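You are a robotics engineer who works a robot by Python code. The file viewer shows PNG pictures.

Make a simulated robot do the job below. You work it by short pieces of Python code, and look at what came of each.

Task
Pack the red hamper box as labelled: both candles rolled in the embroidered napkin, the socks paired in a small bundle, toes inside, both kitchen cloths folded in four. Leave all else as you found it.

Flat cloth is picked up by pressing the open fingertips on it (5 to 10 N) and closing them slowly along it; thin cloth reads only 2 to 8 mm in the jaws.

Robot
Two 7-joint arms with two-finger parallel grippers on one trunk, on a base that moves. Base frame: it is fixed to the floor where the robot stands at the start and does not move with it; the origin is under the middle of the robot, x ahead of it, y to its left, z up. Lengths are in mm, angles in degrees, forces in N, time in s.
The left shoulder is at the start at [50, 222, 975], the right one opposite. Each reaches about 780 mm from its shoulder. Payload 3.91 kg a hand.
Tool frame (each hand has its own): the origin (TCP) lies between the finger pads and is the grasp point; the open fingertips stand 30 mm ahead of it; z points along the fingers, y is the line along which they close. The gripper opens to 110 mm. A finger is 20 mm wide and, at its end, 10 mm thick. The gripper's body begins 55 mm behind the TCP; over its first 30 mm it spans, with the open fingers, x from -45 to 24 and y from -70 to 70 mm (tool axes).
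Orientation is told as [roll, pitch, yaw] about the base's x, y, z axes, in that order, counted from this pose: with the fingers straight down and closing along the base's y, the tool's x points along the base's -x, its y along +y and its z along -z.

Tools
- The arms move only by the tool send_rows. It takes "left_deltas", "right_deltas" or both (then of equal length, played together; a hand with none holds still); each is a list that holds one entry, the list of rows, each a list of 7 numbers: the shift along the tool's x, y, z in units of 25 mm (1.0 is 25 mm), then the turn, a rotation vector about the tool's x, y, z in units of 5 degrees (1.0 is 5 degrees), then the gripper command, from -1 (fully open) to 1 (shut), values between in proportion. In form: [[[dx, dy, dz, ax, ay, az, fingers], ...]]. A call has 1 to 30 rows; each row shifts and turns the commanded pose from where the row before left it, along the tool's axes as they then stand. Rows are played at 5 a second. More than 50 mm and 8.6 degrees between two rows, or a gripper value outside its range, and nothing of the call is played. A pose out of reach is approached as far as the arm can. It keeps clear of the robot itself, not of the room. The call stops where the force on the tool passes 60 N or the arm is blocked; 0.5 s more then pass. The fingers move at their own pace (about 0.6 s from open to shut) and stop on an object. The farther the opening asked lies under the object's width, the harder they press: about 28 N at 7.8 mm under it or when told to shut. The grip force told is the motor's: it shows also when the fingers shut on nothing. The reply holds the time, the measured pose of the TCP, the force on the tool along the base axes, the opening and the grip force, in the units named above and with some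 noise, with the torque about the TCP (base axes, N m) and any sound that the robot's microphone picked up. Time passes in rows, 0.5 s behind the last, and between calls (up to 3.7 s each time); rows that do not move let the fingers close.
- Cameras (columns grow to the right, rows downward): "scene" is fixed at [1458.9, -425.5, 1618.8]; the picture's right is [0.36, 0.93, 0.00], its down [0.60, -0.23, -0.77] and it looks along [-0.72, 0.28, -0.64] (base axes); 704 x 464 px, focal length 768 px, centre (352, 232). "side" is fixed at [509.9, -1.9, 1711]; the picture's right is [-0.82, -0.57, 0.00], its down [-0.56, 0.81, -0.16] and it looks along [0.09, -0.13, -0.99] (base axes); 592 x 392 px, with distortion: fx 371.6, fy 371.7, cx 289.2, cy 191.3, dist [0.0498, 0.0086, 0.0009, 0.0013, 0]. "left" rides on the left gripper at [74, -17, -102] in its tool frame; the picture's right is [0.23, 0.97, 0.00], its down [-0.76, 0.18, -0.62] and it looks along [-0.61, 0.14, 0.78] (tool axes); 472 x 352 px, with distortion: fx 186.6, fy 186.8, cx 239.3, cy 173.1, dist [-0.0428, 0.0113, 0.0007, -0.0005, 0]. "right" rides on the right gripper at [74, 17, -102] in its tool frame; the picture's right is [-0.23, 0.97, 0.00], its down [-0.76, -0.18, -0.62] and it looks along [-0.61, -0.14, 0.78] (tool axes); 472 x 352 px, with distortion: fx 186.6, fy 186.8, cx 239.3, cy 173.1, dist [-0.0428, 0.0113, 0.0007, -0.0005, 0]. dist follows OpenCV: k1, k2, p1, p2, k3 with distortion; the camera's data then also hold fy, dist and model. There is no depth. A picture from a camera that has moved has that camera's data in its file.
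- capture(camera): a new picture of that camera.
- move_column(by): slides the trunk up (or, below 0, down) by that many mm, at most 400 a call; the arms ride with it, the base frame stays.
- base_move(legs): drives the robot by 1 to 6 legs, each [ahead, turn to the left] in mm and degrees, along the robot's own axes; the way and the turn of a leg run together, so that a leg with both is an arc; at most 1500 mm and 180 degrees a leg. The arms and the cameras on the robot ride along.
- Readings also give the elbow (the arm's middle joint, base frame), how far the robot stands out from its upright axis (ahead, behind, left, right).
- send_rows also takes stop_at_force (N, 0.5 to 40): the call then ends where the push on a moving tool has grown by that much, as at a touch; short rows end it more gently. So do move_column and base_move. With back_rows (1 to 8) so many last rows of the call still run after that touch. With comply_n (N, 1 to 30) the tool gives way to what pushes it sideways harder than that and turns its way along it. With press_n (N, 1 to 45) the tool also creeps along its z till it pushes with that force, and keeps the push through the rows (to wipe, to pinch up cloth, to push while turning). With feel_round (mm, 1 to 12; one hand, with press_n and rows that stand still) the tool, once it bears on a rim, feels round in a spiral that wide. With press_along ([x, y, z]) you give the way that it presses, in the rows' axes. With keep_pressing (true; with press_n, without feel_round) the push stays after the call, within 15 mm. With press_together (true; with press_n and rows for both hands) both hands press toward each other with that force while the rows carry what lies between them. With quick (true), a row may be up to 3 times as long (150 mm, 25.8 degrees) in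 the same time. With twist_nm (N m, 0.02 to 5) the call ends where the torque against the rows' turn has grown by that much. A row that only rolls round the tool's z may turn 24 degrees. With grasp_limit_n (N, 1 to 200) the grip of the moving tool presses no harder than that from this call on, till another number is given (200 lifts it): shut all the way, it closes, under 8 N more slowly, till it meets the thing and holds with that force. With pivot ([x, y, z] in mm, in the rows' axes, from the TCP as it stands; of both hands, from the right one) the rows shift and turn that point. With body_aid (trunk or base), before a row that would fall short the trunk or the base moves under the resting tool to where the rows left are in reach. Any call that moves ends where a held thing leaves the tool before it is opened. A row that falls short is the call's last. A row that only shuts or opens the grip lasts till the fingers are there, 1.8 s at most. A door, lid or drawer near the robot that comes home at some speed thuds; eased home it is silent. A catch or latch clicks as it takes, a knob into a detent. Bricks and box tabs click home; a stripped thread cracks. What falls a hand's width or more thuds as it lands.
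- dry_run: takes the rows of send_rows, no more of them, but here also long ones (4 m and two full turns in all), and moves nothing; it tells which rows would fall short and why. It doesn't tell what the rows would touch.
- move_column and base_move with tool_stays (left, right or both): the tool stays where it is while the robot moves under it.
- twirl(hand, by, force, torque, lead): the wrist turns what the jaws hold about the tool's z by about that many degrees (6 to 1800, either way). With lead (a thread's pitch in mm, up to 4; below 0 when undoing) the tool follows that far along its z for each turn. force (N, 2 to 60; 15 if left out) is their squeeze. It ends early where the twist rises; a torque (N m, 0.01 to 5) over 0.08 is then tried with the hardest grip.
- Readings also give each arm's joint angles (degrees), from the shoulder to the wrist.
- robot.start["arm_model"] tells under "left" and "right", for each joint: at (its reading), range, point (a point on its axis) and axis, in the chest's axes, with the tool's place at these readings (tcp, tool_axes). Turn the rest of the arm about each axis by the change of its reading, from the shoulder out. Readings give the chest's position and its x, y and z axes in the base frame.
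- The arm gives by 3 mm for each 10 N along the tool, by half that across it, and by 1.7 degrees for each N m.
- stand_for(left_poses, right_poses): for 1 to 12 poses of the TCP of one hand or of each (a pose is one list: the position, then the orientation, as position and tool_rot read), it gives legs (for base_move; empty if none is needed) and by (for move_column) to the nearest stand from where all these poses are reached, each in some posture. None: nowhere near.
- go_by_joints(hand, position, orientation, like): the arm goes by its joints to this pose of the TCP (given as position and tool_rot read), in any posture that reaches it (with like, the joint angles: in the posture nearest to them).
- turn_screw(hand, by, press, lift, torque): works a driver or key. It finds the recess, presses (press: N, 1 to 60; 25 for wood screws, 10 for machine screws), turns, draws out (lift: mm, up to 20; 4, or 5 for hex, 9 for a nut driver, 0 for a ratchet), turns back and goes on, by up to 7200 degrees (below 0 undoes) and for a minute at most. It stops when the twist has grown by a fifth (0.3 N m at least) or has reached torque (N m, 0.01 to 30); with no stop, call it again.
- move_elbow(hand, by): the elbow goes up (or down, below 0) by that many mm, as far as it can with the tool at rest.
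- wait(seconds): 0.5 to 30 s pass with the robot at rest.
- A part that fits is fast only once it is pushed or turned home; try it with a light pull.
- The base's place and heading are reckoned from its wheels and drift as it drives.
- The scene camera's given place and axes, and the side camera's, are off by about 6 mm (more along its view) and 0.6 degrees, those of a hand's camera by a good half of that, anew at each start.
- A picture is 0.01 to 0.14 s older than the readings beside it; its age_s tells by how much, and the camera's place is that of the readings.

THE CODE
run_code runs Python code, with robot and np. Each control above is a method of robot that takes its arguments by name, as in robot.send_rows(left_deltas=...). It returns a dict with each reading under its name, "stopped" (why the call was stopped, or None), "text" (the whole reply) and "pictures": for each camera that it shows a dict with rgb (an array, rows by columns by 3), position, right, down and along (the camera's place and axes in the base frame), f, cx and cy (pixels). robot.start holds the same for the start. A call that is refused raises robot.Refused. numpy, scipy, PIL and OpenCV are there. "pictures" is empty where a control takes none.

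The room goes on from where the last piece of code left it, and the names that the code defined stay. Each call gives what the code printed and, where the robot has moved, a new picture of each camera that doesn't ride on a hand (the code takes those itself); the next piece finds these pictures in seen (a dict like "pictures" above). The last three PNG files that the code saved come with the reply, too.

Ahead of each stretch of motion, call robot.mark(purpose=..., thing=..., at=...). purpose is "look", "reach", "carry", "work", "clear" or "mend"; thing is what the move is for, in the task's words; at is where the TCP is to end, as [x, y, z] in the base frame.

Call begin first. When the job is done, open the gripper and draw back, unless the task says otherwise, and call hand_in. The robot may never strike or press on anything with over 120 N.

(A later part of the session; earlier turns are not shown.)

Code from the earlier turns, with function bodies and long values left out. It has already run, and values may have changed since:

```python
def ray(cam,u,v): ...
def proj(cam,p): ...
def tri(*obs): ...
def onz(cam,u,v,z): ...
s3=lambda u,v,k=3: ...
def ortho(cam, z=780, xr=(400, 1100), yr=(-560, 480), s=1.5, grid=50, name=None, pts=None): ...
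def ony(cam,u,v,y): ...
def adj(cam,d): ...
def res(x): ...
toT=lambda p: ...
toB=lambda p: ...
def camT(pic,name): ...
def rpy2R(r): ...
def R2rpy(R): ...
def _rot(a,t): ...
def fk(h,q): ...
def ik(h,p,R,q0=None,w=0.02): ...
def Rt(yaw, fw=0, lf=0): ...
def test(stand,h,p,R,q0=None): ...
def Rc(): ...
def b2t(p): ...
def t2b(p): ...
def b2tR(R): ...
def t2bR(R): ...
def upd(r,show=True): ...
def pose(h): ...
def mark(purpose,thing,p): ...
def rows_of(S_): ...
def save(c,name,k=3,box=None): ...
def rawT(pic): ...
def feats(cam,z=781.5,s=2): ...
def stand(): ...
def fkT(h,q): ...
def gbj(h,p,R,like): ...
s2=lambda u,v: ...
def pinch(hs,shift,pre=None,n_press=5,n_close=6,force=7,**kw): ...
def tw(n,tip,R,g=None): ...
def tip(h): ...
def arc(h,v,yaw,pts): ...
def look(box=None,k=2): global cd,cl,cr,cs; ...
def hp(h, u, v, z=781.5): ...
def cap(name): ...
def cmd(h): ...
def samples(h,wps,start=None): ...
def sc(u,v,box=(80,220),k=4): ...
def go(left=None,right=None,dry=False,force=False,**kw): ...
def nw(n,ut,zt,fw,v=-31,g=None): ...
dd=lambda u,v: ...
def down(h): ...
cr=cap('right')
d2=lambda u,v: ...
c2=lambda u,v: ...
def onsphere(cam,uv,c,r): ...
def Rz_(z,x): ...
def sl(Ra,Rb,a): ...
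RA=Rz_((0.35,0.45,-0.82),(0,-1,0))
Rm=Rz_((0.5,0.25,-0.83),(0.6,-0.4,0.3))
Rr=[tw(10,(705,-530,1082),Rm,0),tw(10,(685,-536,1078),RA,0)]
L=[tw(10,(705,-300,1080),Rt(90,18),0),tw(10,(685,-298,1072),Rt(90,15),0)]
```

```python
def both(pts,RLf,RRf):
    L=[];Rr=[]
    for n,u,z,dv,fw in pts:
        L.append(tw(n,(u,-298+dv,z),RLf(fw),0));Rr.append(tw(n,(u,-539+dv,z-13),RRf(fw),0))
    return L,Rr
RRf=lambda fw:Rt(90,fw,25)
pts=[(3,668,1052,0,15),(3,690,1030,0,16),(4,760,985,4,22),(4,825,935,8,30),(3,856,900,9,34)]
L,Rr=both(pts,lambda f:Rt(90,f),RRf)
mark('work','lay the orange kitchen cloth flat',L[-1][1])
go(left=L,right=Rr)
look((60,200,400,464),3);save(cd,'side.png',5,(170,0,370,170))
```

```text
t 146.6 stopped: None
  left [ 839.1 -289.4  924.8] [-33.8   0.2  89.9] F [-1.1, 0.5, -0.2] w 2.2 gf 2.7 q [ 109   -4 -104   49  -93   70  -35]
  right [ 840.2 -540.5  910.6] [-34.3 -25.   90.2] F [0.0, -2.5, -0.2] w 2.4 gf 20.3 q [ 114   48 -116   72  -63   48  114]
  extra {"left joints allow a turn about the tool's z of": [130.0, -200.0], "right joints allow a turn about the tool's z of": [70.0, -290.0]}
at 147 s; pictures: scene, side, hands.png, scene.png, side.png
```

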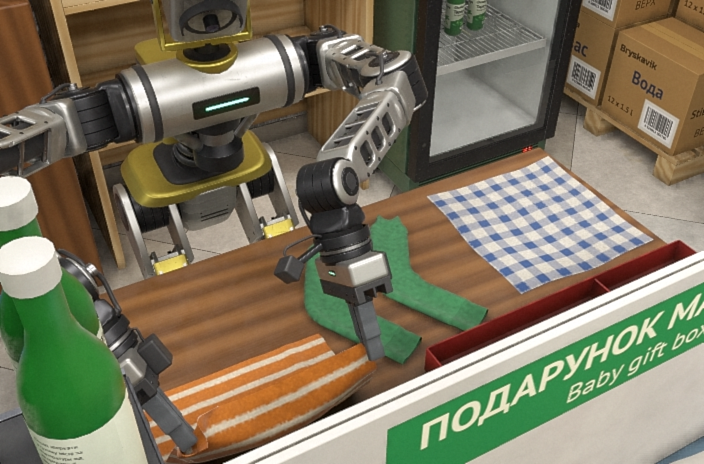

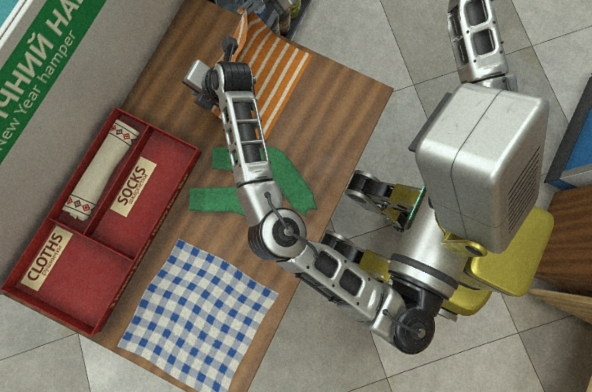

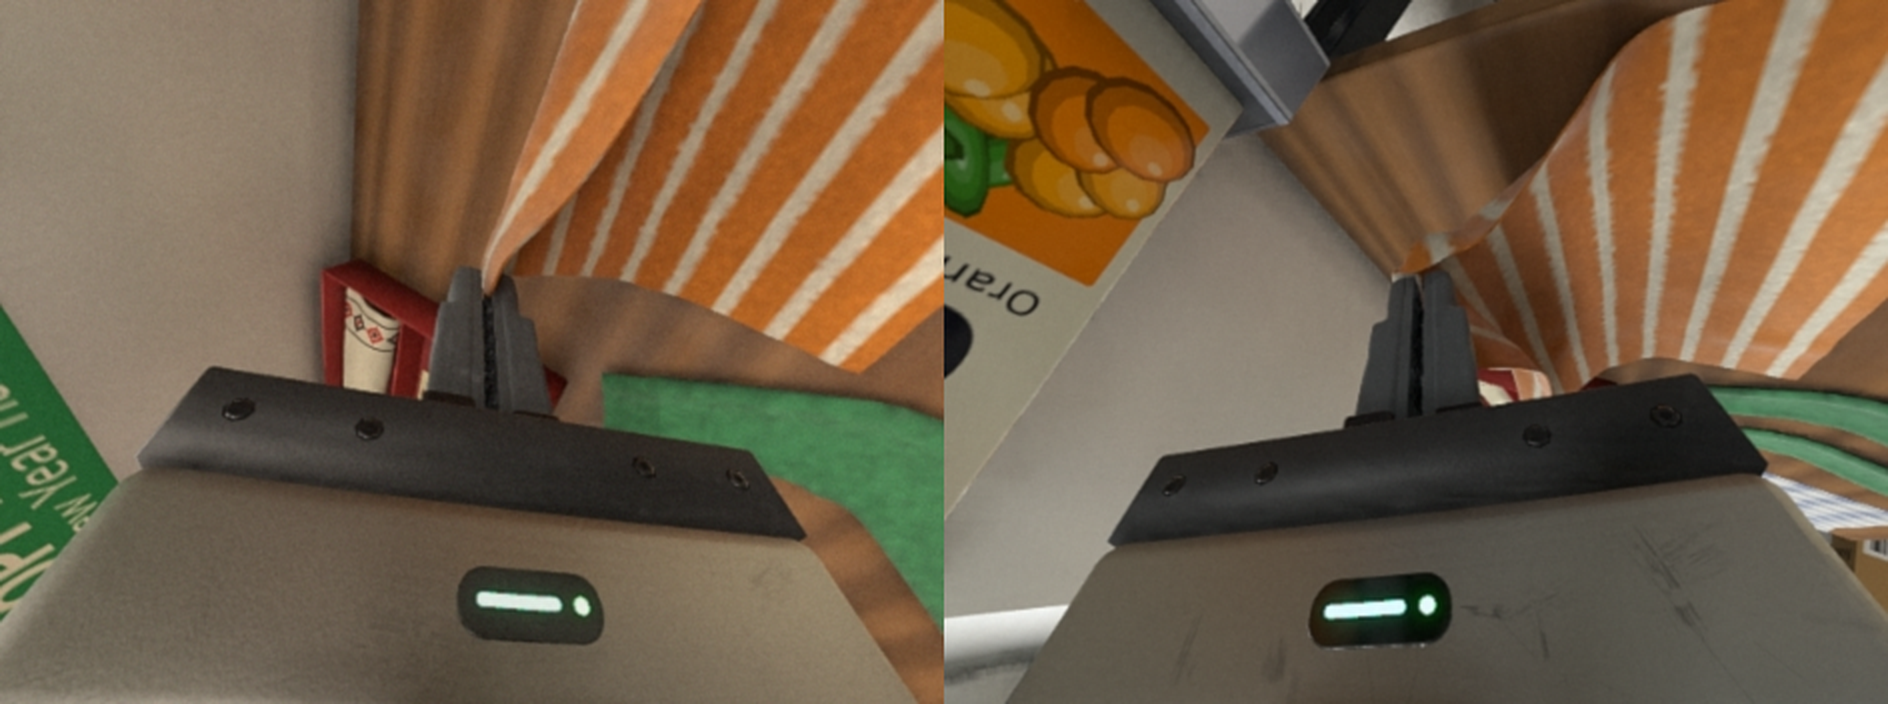

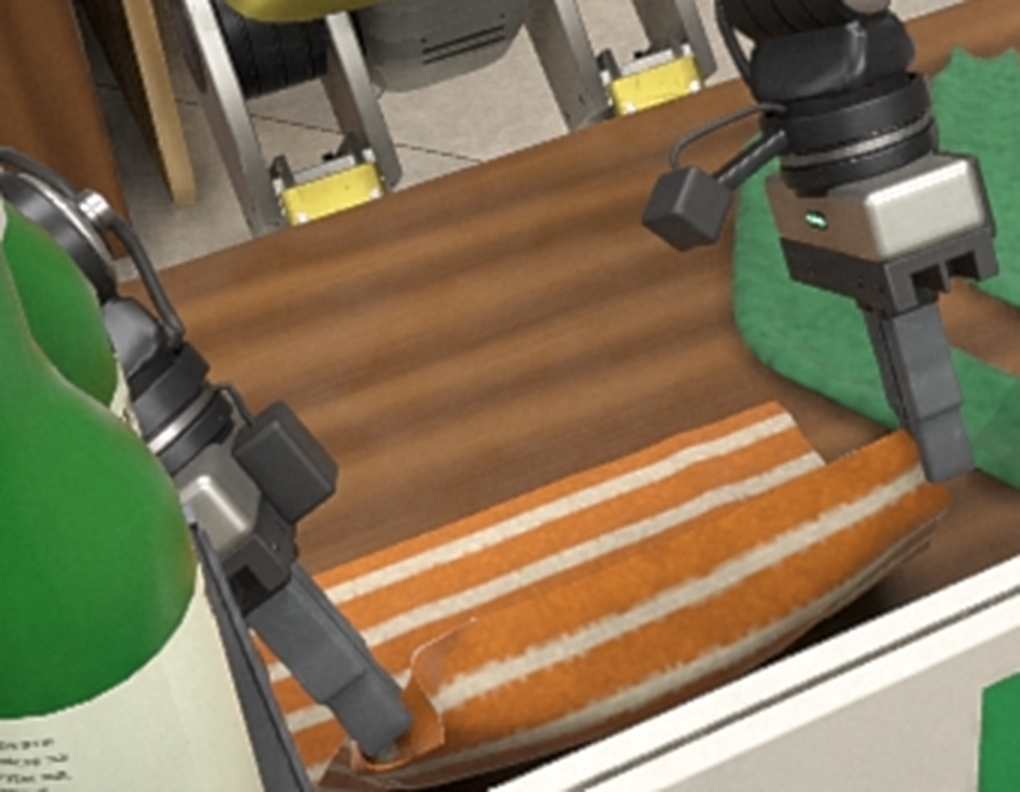

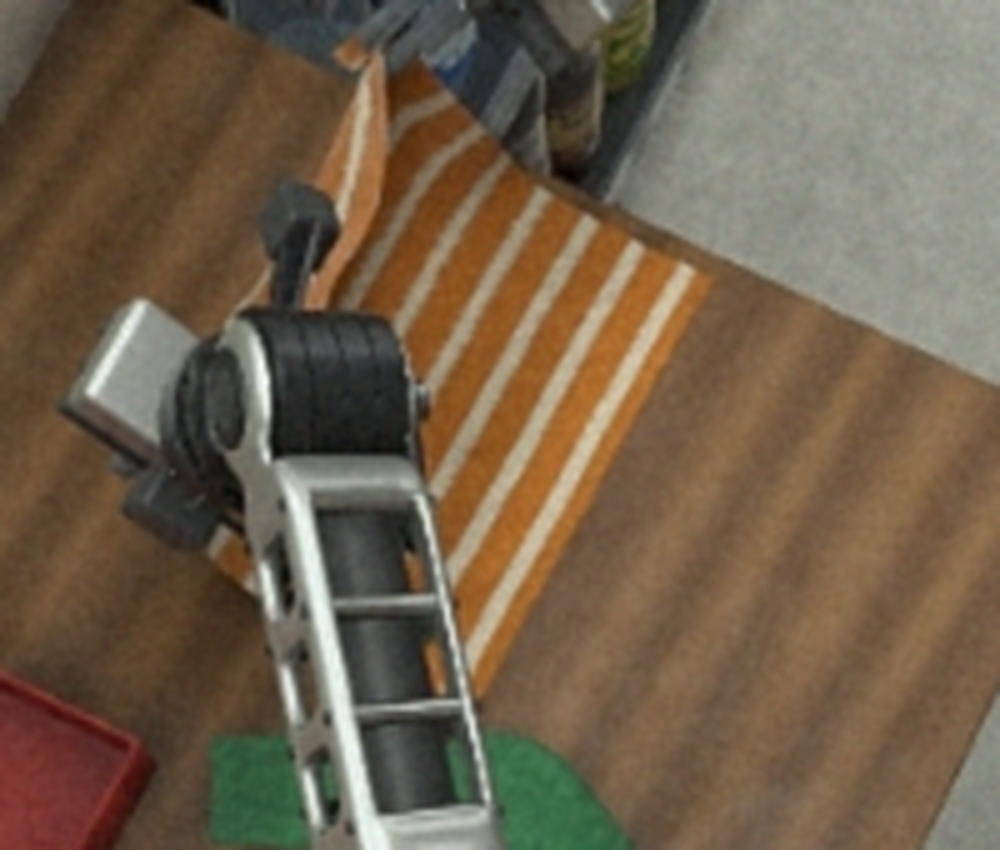

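```python
print('C',onz(cs,*sc(778,402,(60,200),3),781.5).round(1),onz(cd,*sc(482,700,(170,0),5),781.5).round(1),hp('left',858,374).round(1))
print('D',onz(cd,*sc(714,278,(170,0),5),781.5).round(1))
print('left edge',hp('left',765,337).round(1),hp('left',712,308).round(1),'right edge',[onz(cd,*sc(a,b,(170,0),5),781.5).round(1) for a,b in((640,245),(590,216))])
print(tip('left').round(1),tip('right').round(1))
```

```text
C [ 690.1 -286.5  781.5] [ 687.6 -291.4  781.5] [ 689.9 -285.1  781.5]
D [ 684.7 -554.5  781.5]
left edge [ 734.9 -281.6  781.5] [ 766.1 -283.6  781.5] right edge [array([ 728.5, -553.4,  781.5]), array([ 760. , -556. ,  781.5])]
[ 855.8 -289.5  899.9] [ 857.  -530.   888.1]
at 147 s; pictures: none, as the robot has not moved
```

```python
pts=[(3,815,890,6,35),(3,765,860,3,37),(3,728,822,1,39),(3,713,799,0,40),(1,713,799,0,40)]
L=[tw(n,(u,-298+dv,z),Rt(90,fw),0) for n,u,z,dv,fw in pts]
Rr=[tw(n,(u+6,-539+dv,max(z-12,797)),RRf(fw),0) for n,u,z,dv,fw in pts]
mark('work','fold the orange kitchen cloth in half',L[-1][1])
go(left=L,right=Rr)
look((60,250,400,464),4);ortho(cd,z=785,xr=(620,900),yr=(-620,-220),s=3,grid=20,name='o.png')
```

```text
t 149.7 stopped: None
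  left [ 693.4 -297.3  822.4] [-39.7  -0.2  89.8] F [-0.2, 0.7, 0.8] w 2.2 gf 3.3 q [ 113    4 -115  100 -112   68   13]
  right [ 699.3 -549.2  818.1] [-39.9 -25.   89.9] F [-0.4, -2.2, 0.6] w 2.4 gf 20.2 q [ 114   76 -122  116 -103   35  146]
  extra {"left joints allow a turn about the tool's z of": [190.0, -200.0], "right joints allow a turn about the tool's z of": [20.0, -320.0]}
at 150 s; pictures: scene, side, hands.png, scene.png, o.png
```

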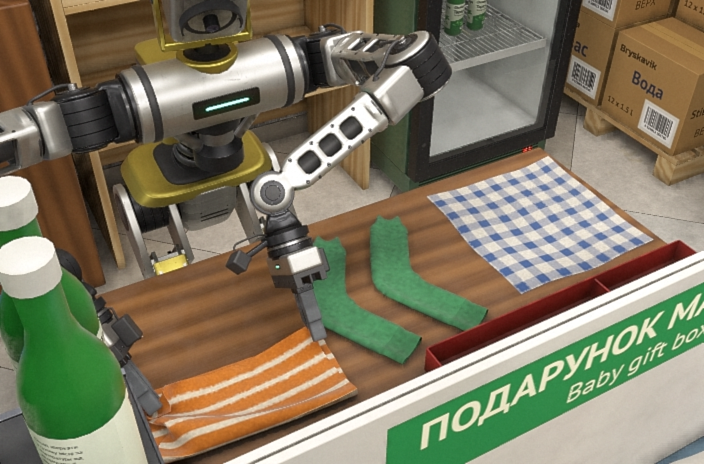

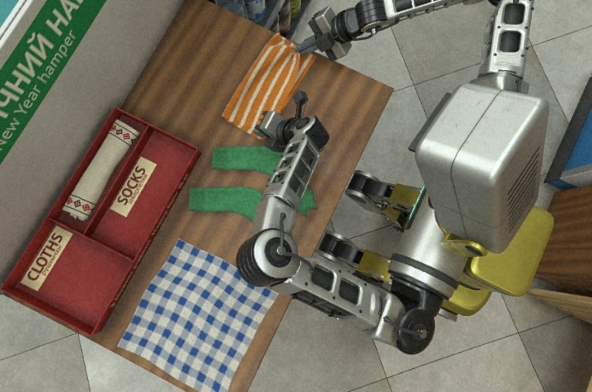

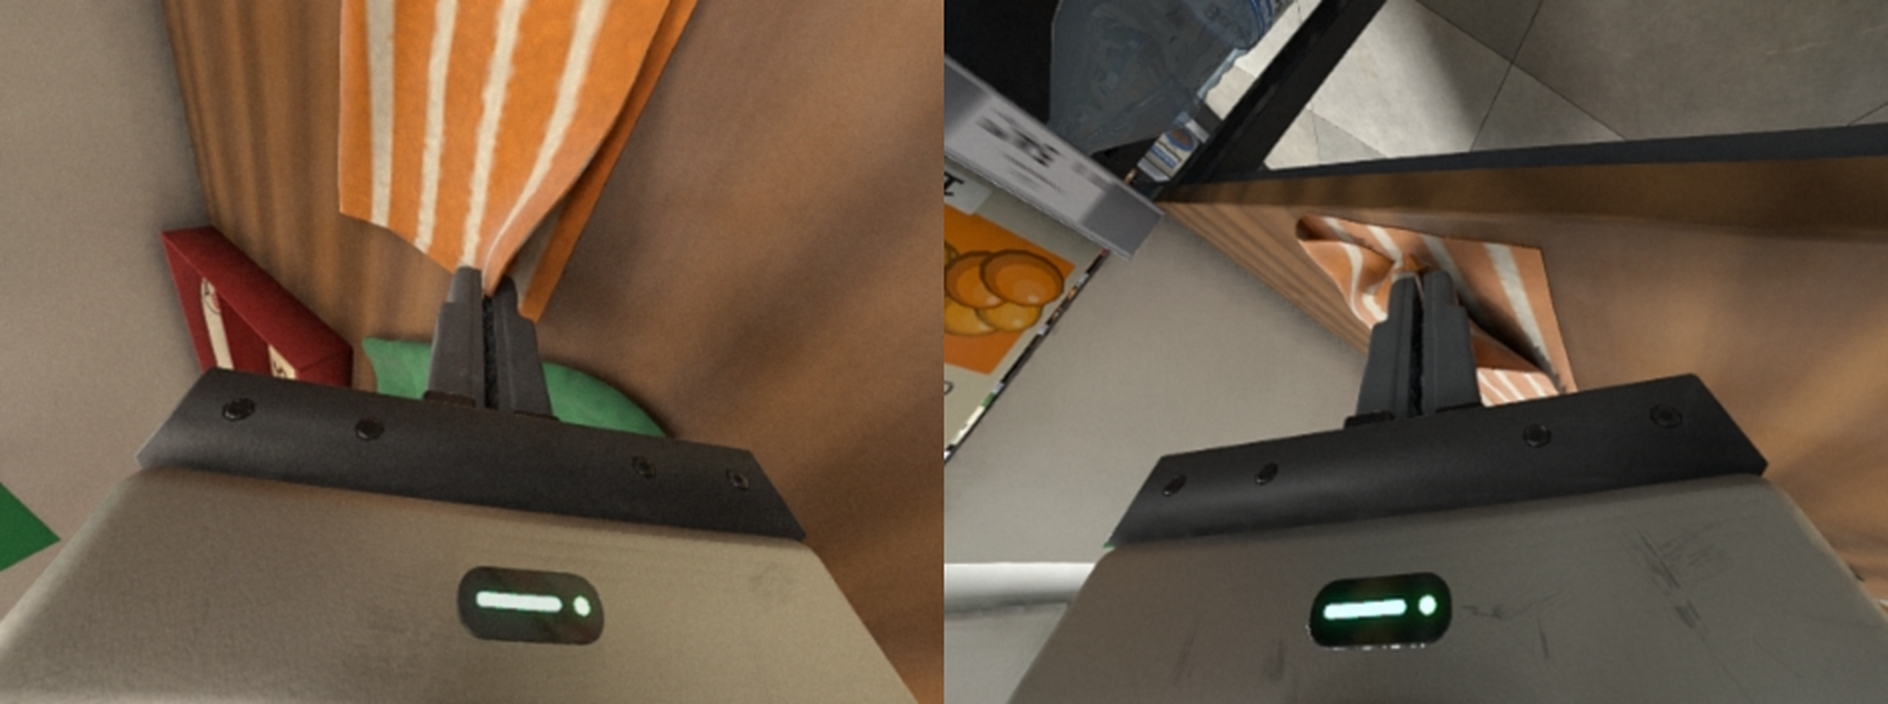

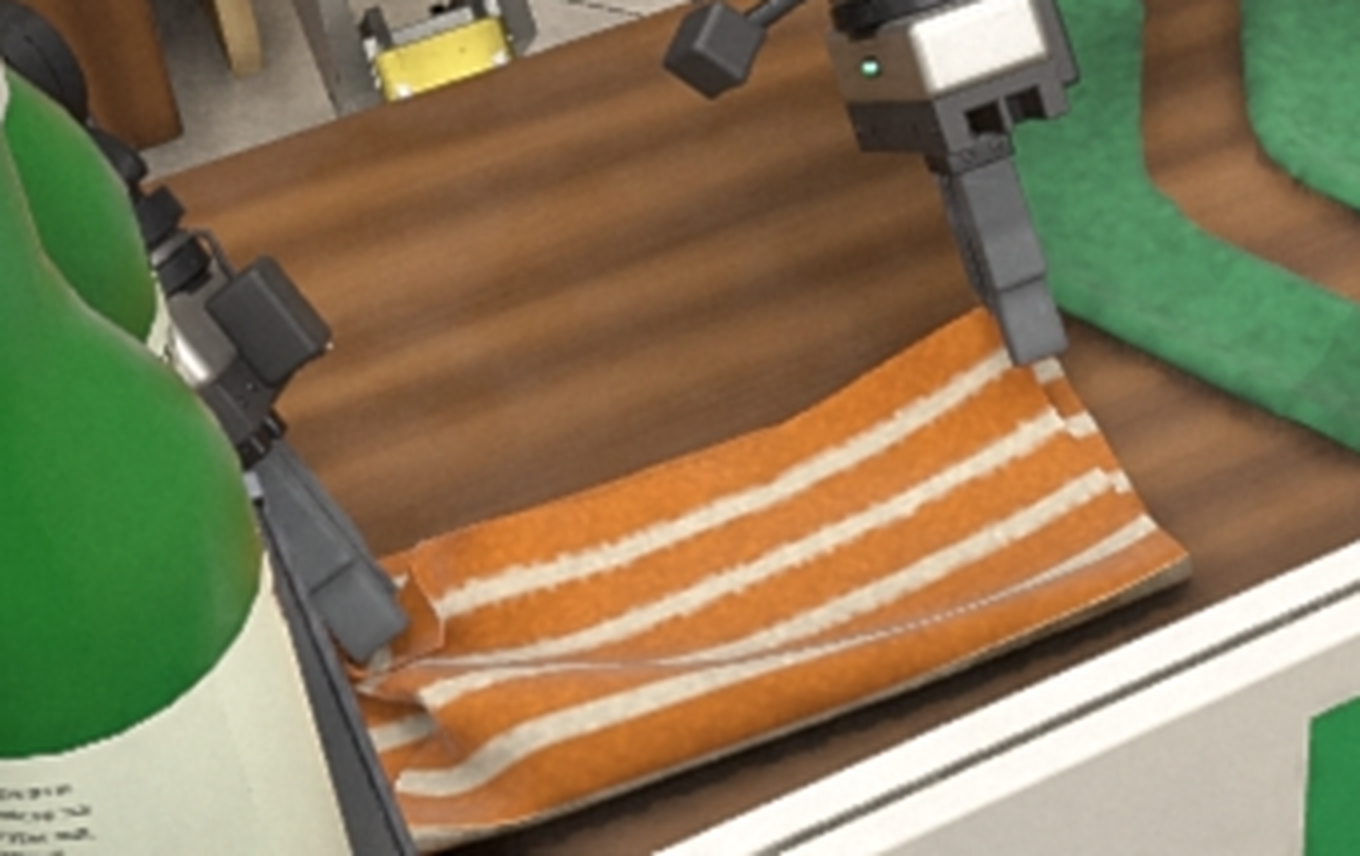

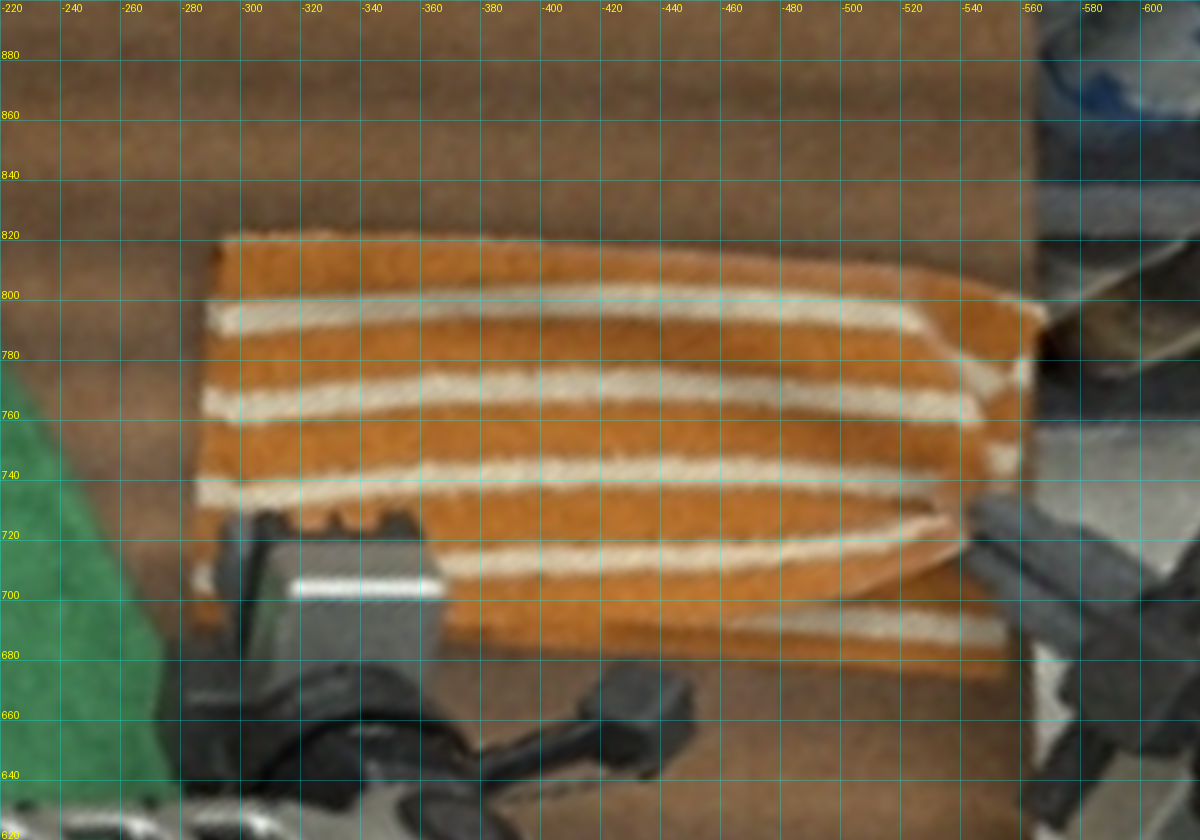

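```python
RLf=Rt(90,40)
L=[tw(2,(712,-293,798),RLf,0),tw(2,(711,-293,799),RLf,14),tw(3,(676,-294,806),RLf,16),tw(3,(655,-290,850),Rt(90,25),25)]
Rr=[tw(2,(717,-539,797),RRf(40),0),tw(2,(714,-541,797),RRf(40),14),tw(3,(676,-566,797),RRf(40),16),tw(3,(650,-580,840),Rt(105,30,20),25)]
mark('clear','orange kitchen cloth',L[-1][1])
go(left=L,right=Rr)
look((60,250,400,464),4);ortho(cd,z=785,xr=(620,900),yr=(-620,-220),s=3,grid=20,name='o.png')
```

```text
t 152.8 stopped: None
  left [ 643.1 -290.1  876.1] [-25.4  -0.1  89.9] F [0.8, -0.5, 1.0] w 25.3 gf 0.0 q [ 117    9 -104  102  -91   76    2]
  right [ 635.4 -588.6  863.7] [-33.8 -12.1 103.2] F [-1.8, -1.7, -1.3] w 24.9 gf 0.0 q [ 121   88 -113  120  -86   61  113]
  extra {"left joints allow a turn about the tool's z of": [170.0, -170.0], "right joints allow a turn about the tool's z of": [50.0, -280.0]}
at 153 s; pictures: scene, side, hands.png, scene.png, o.png
```

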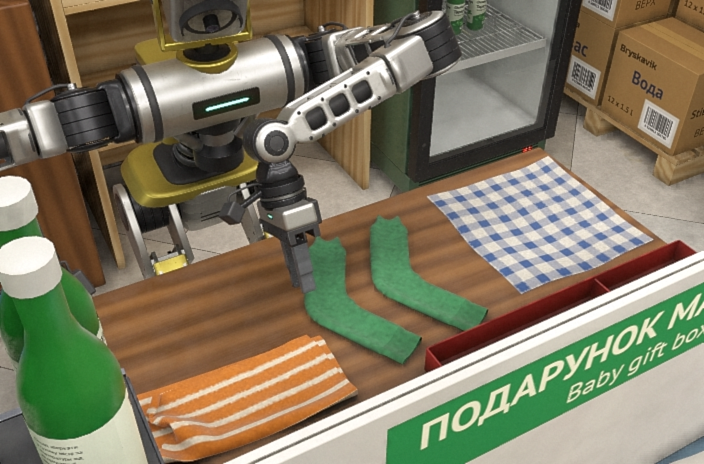

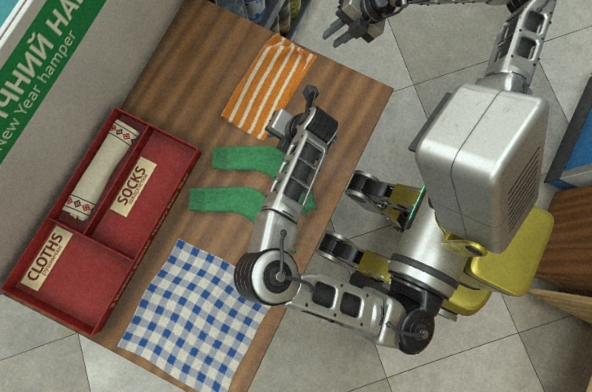

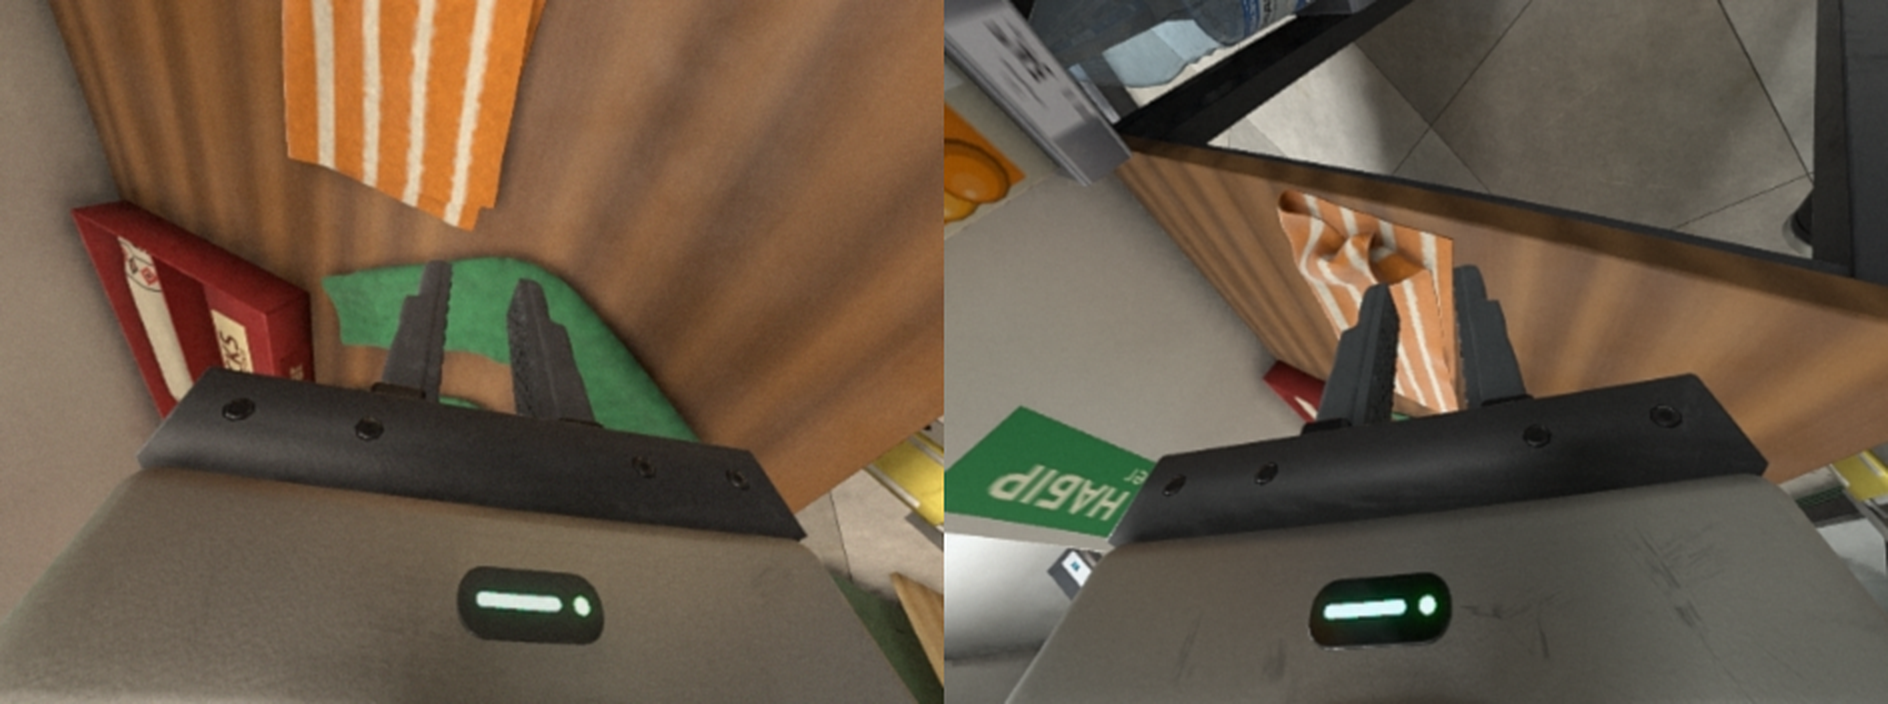

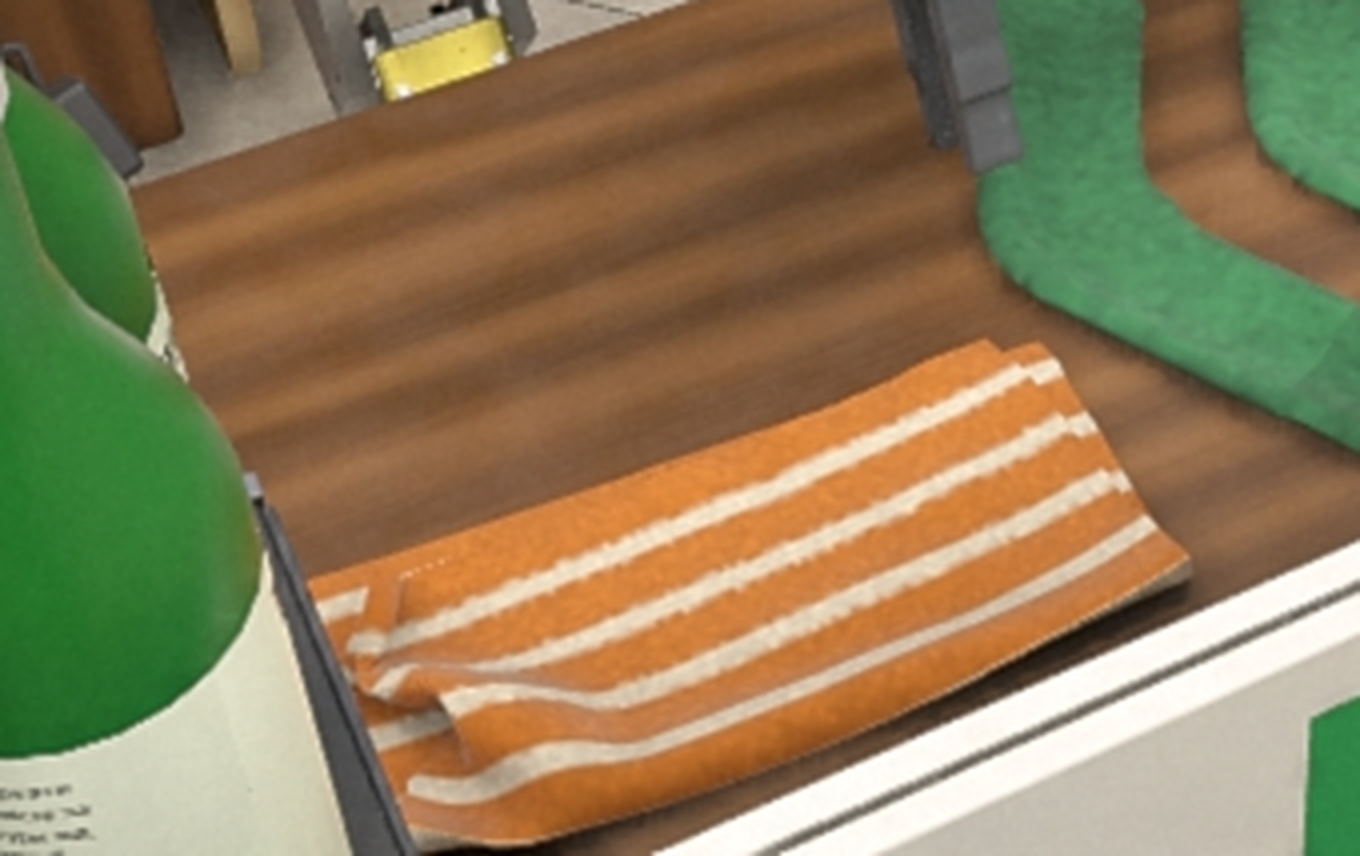

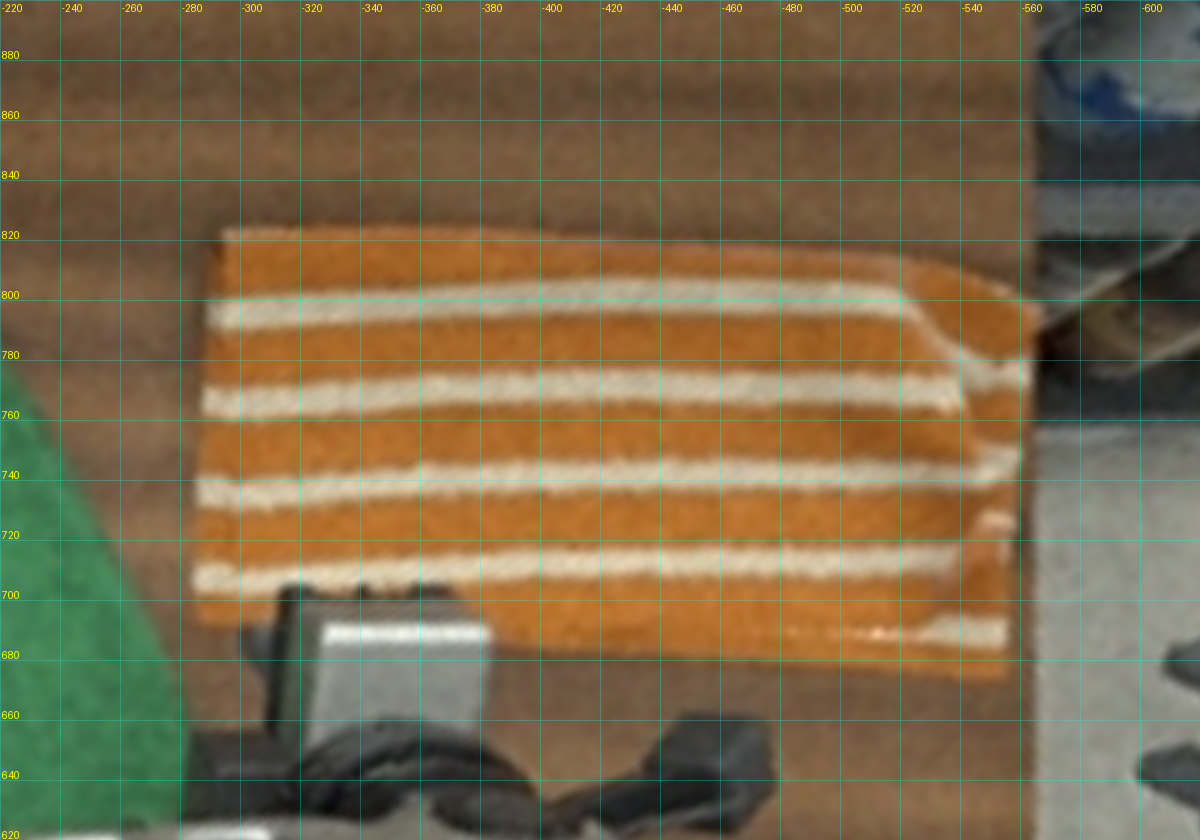

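```python
save(cr,'right.png',9,(155,80,275,180));save(cs,'scene.png',11,(125,375,215,464));save(cd,'side.png',12,(255,20,330,90))
```

```text
at 153 s; pictures: right.png, scene.png, side.png
```

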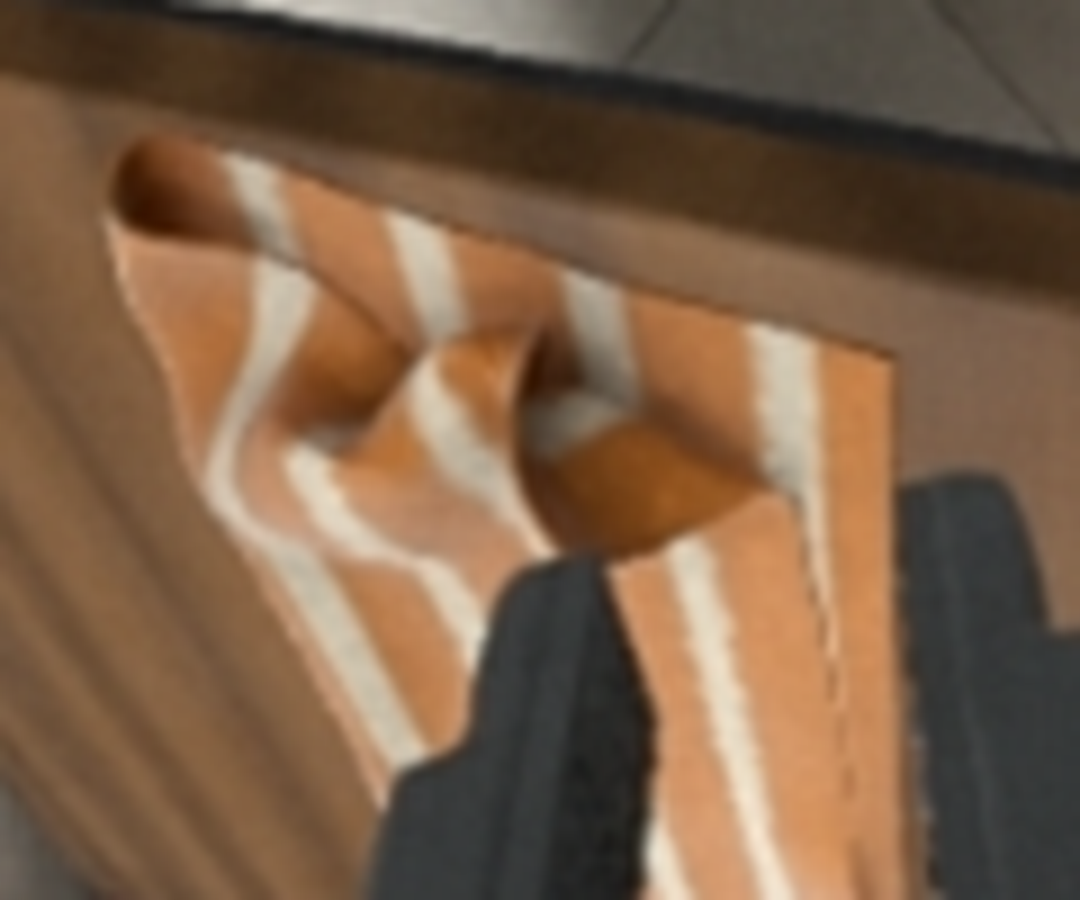

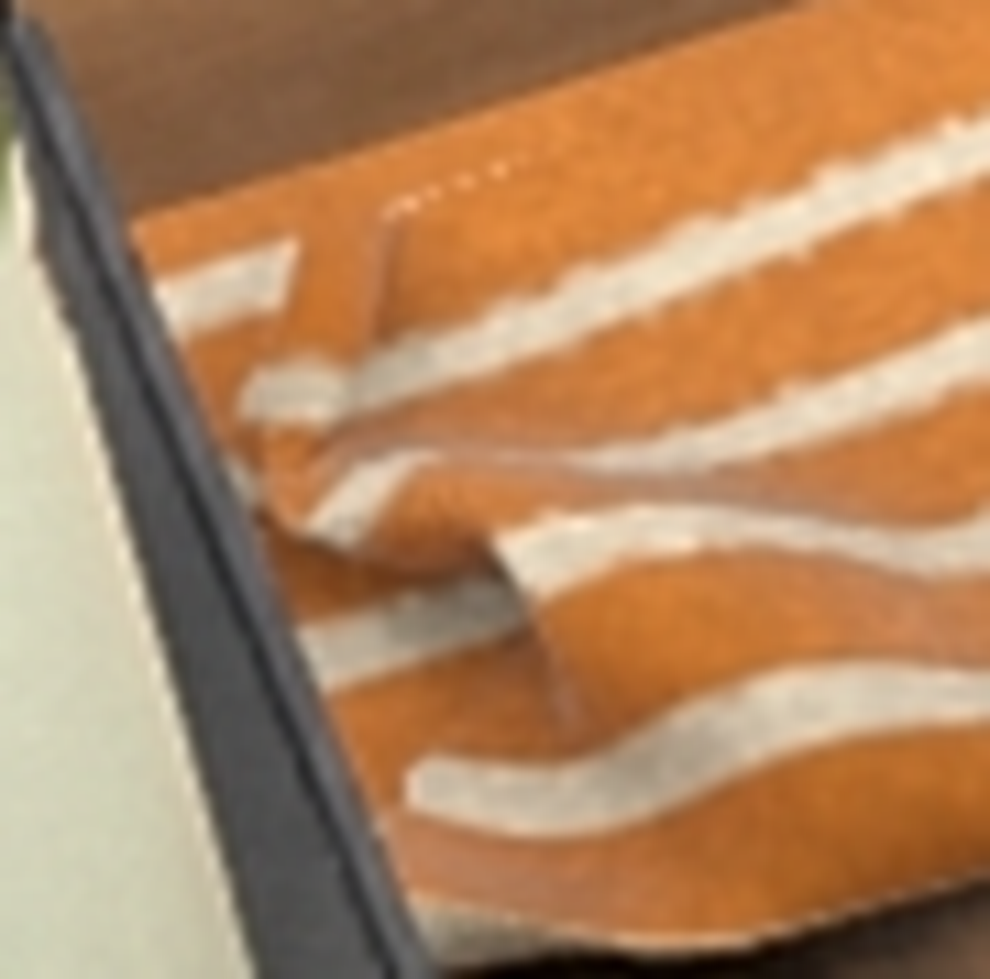

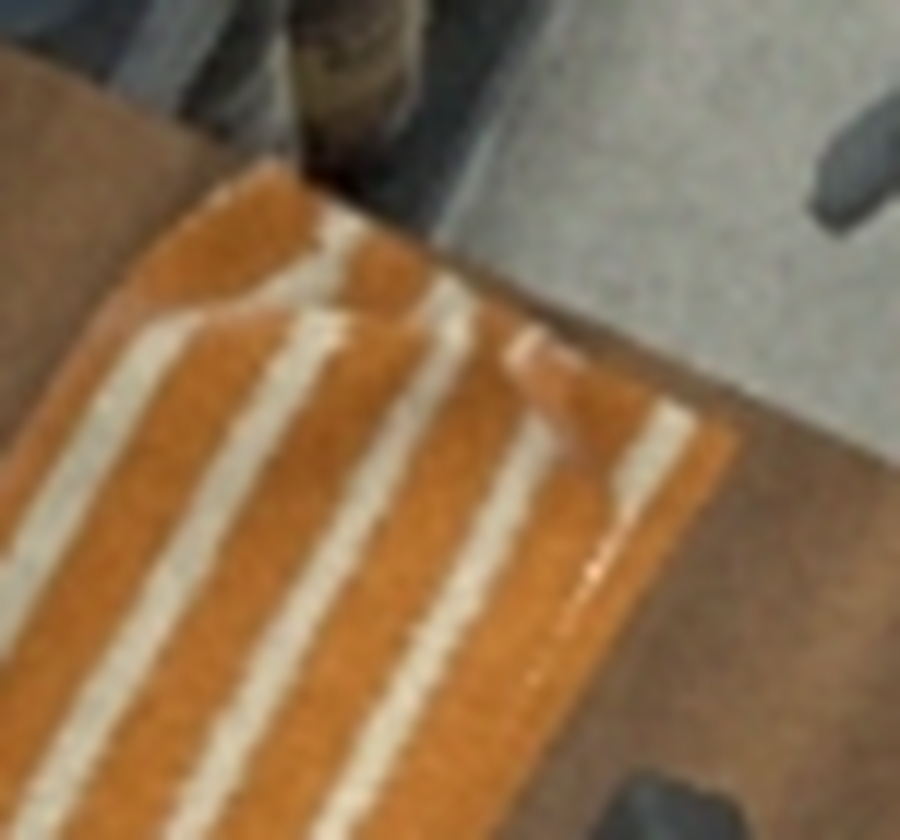

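```python
L=[tw(9,(715,-215,850),Rt(150,8),36),tw(8,(753,-201,812),Rt(204),38),tw(3,(755,-200,794),Rt(204),38)]
Rr=[tw(9,(590,-420,860),Rt(130,10,8),36),tw(8,(542,-205,818),Rt(154),38),tw(3,(541,-198,794),Rt(154),38)]
mark('reach','right sock',L[-1][1])
go(left=L,right=Rr)
look()
```

```text
t 157.9 stopped: None
  left [ 754.6 -199.6  824.4] [   0.1   -0.2 -155.9] F [0.9, 0.0, 0.1] w 36.5 gf 0.0 q [ 105   10 -110   61  -69   82   70]
  right [ 541.2 -198.1  824.3] [  0.    0.3 153.9] F [-1.5, -0.3, -0.7] w 37.0 gf 0.1 q [ 114    2 -105  101  -69   73  118]
  extra {"left joints allow a turn about the tool's z of": [240.0, -110.0], "right joints allow a turn about the tool's z of": [80.0, -290.0]}
at 158 s; pictures: scene, side, hands.png
```

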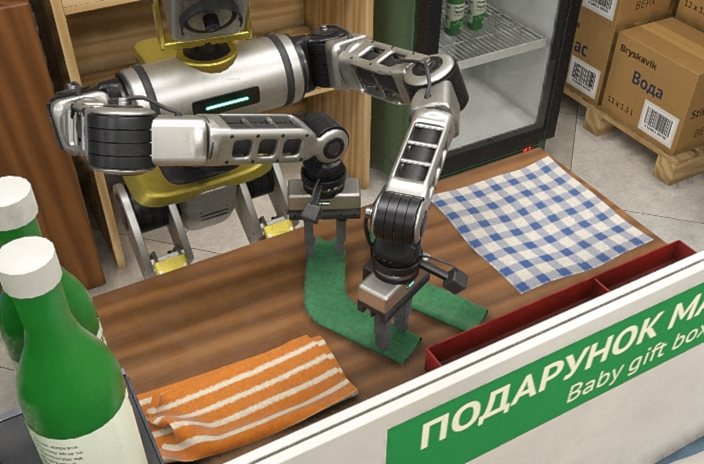

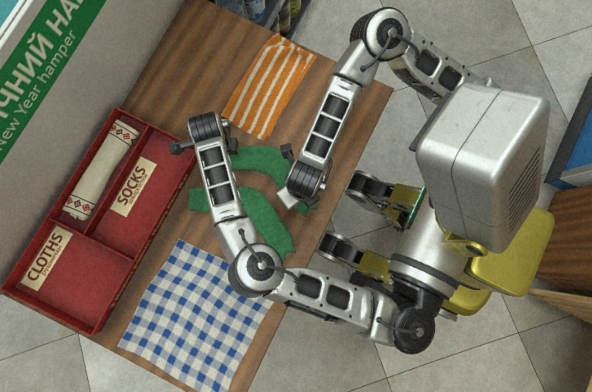

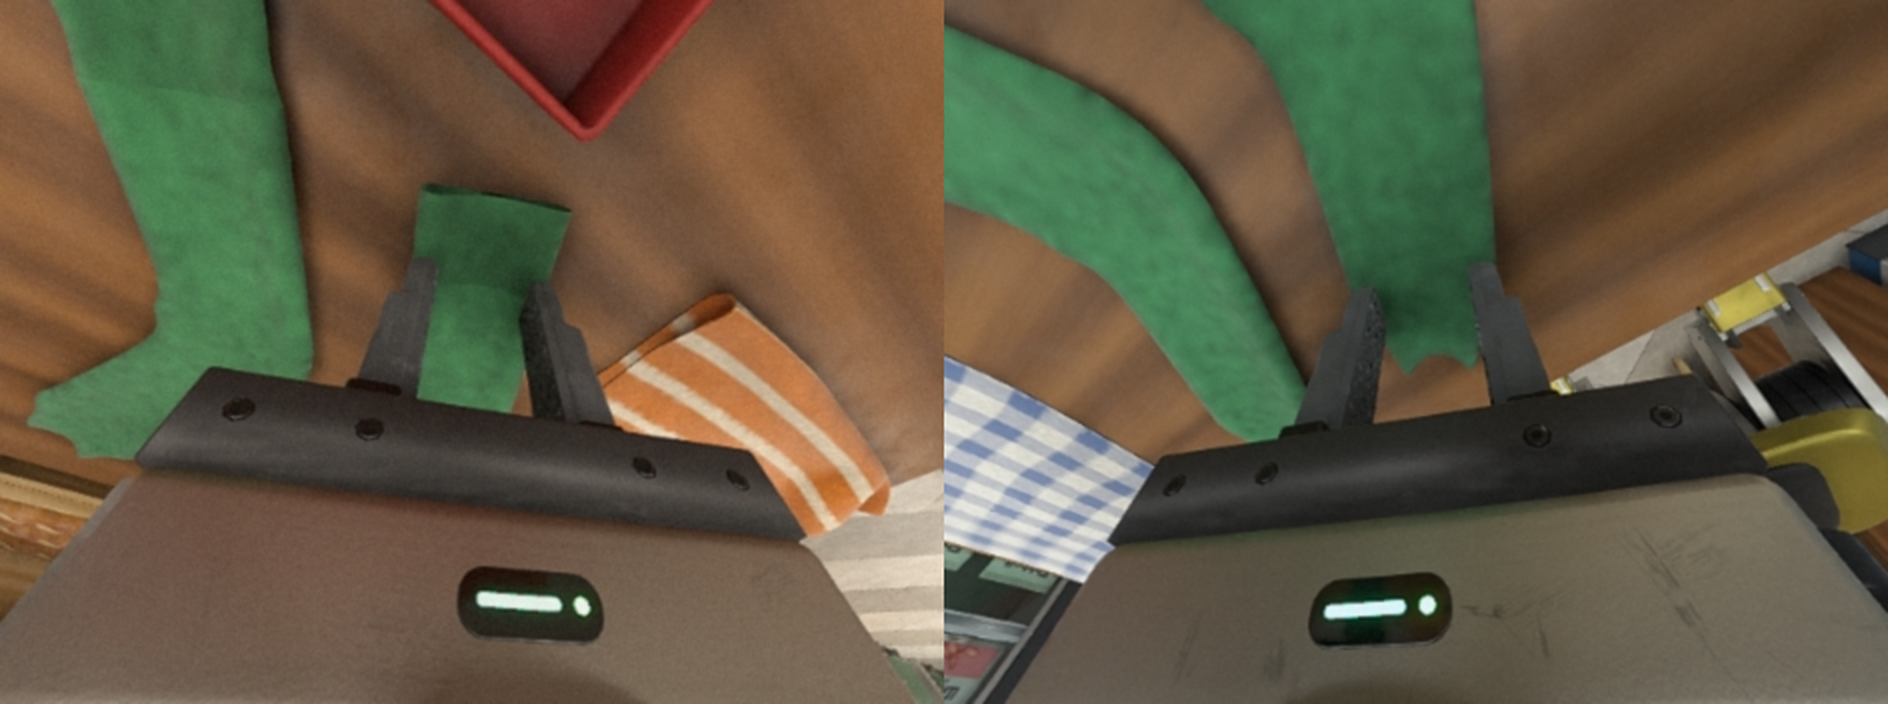

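```python
W={h:[(3,pose(h)[0]+[0,0,-8],None,38),(2,None,None,38),(4,None,None,0),(2,None,None,0)] for h in('left','right')}
mark('work','pinch up the right sock',W['left'][0][1])
go(**W,press_n=6)
look()
```

```text
t 161.2 stopped: None
  left [ 754.5 -200.2  812.2] [   0.1    0.2 -155.7] F [-0.3, 0.2, 6.1] w 3.7 gf 19.1 q [ 104   10 -111   61  -70   81   71]
  right [ 540.7 -197.8  812.3] [ -0.1   0.  153.8] F [0.8, 0.7, 3.7] w 3.3 gf 26.2 q [ 112    2 -106  101  -70   72  119]
  extra {'left_mean force': [0.12, 0.48, 6.03], 'right_mean force': [1.32, 0.61, 6.66], "left joints allow a turn about the tool's z of": [240.0, -110.0], "right joints allow a turn about the tool's z of": [80.0, -290.0]}
at 162 s; pictures: scene, side, hands.png
```

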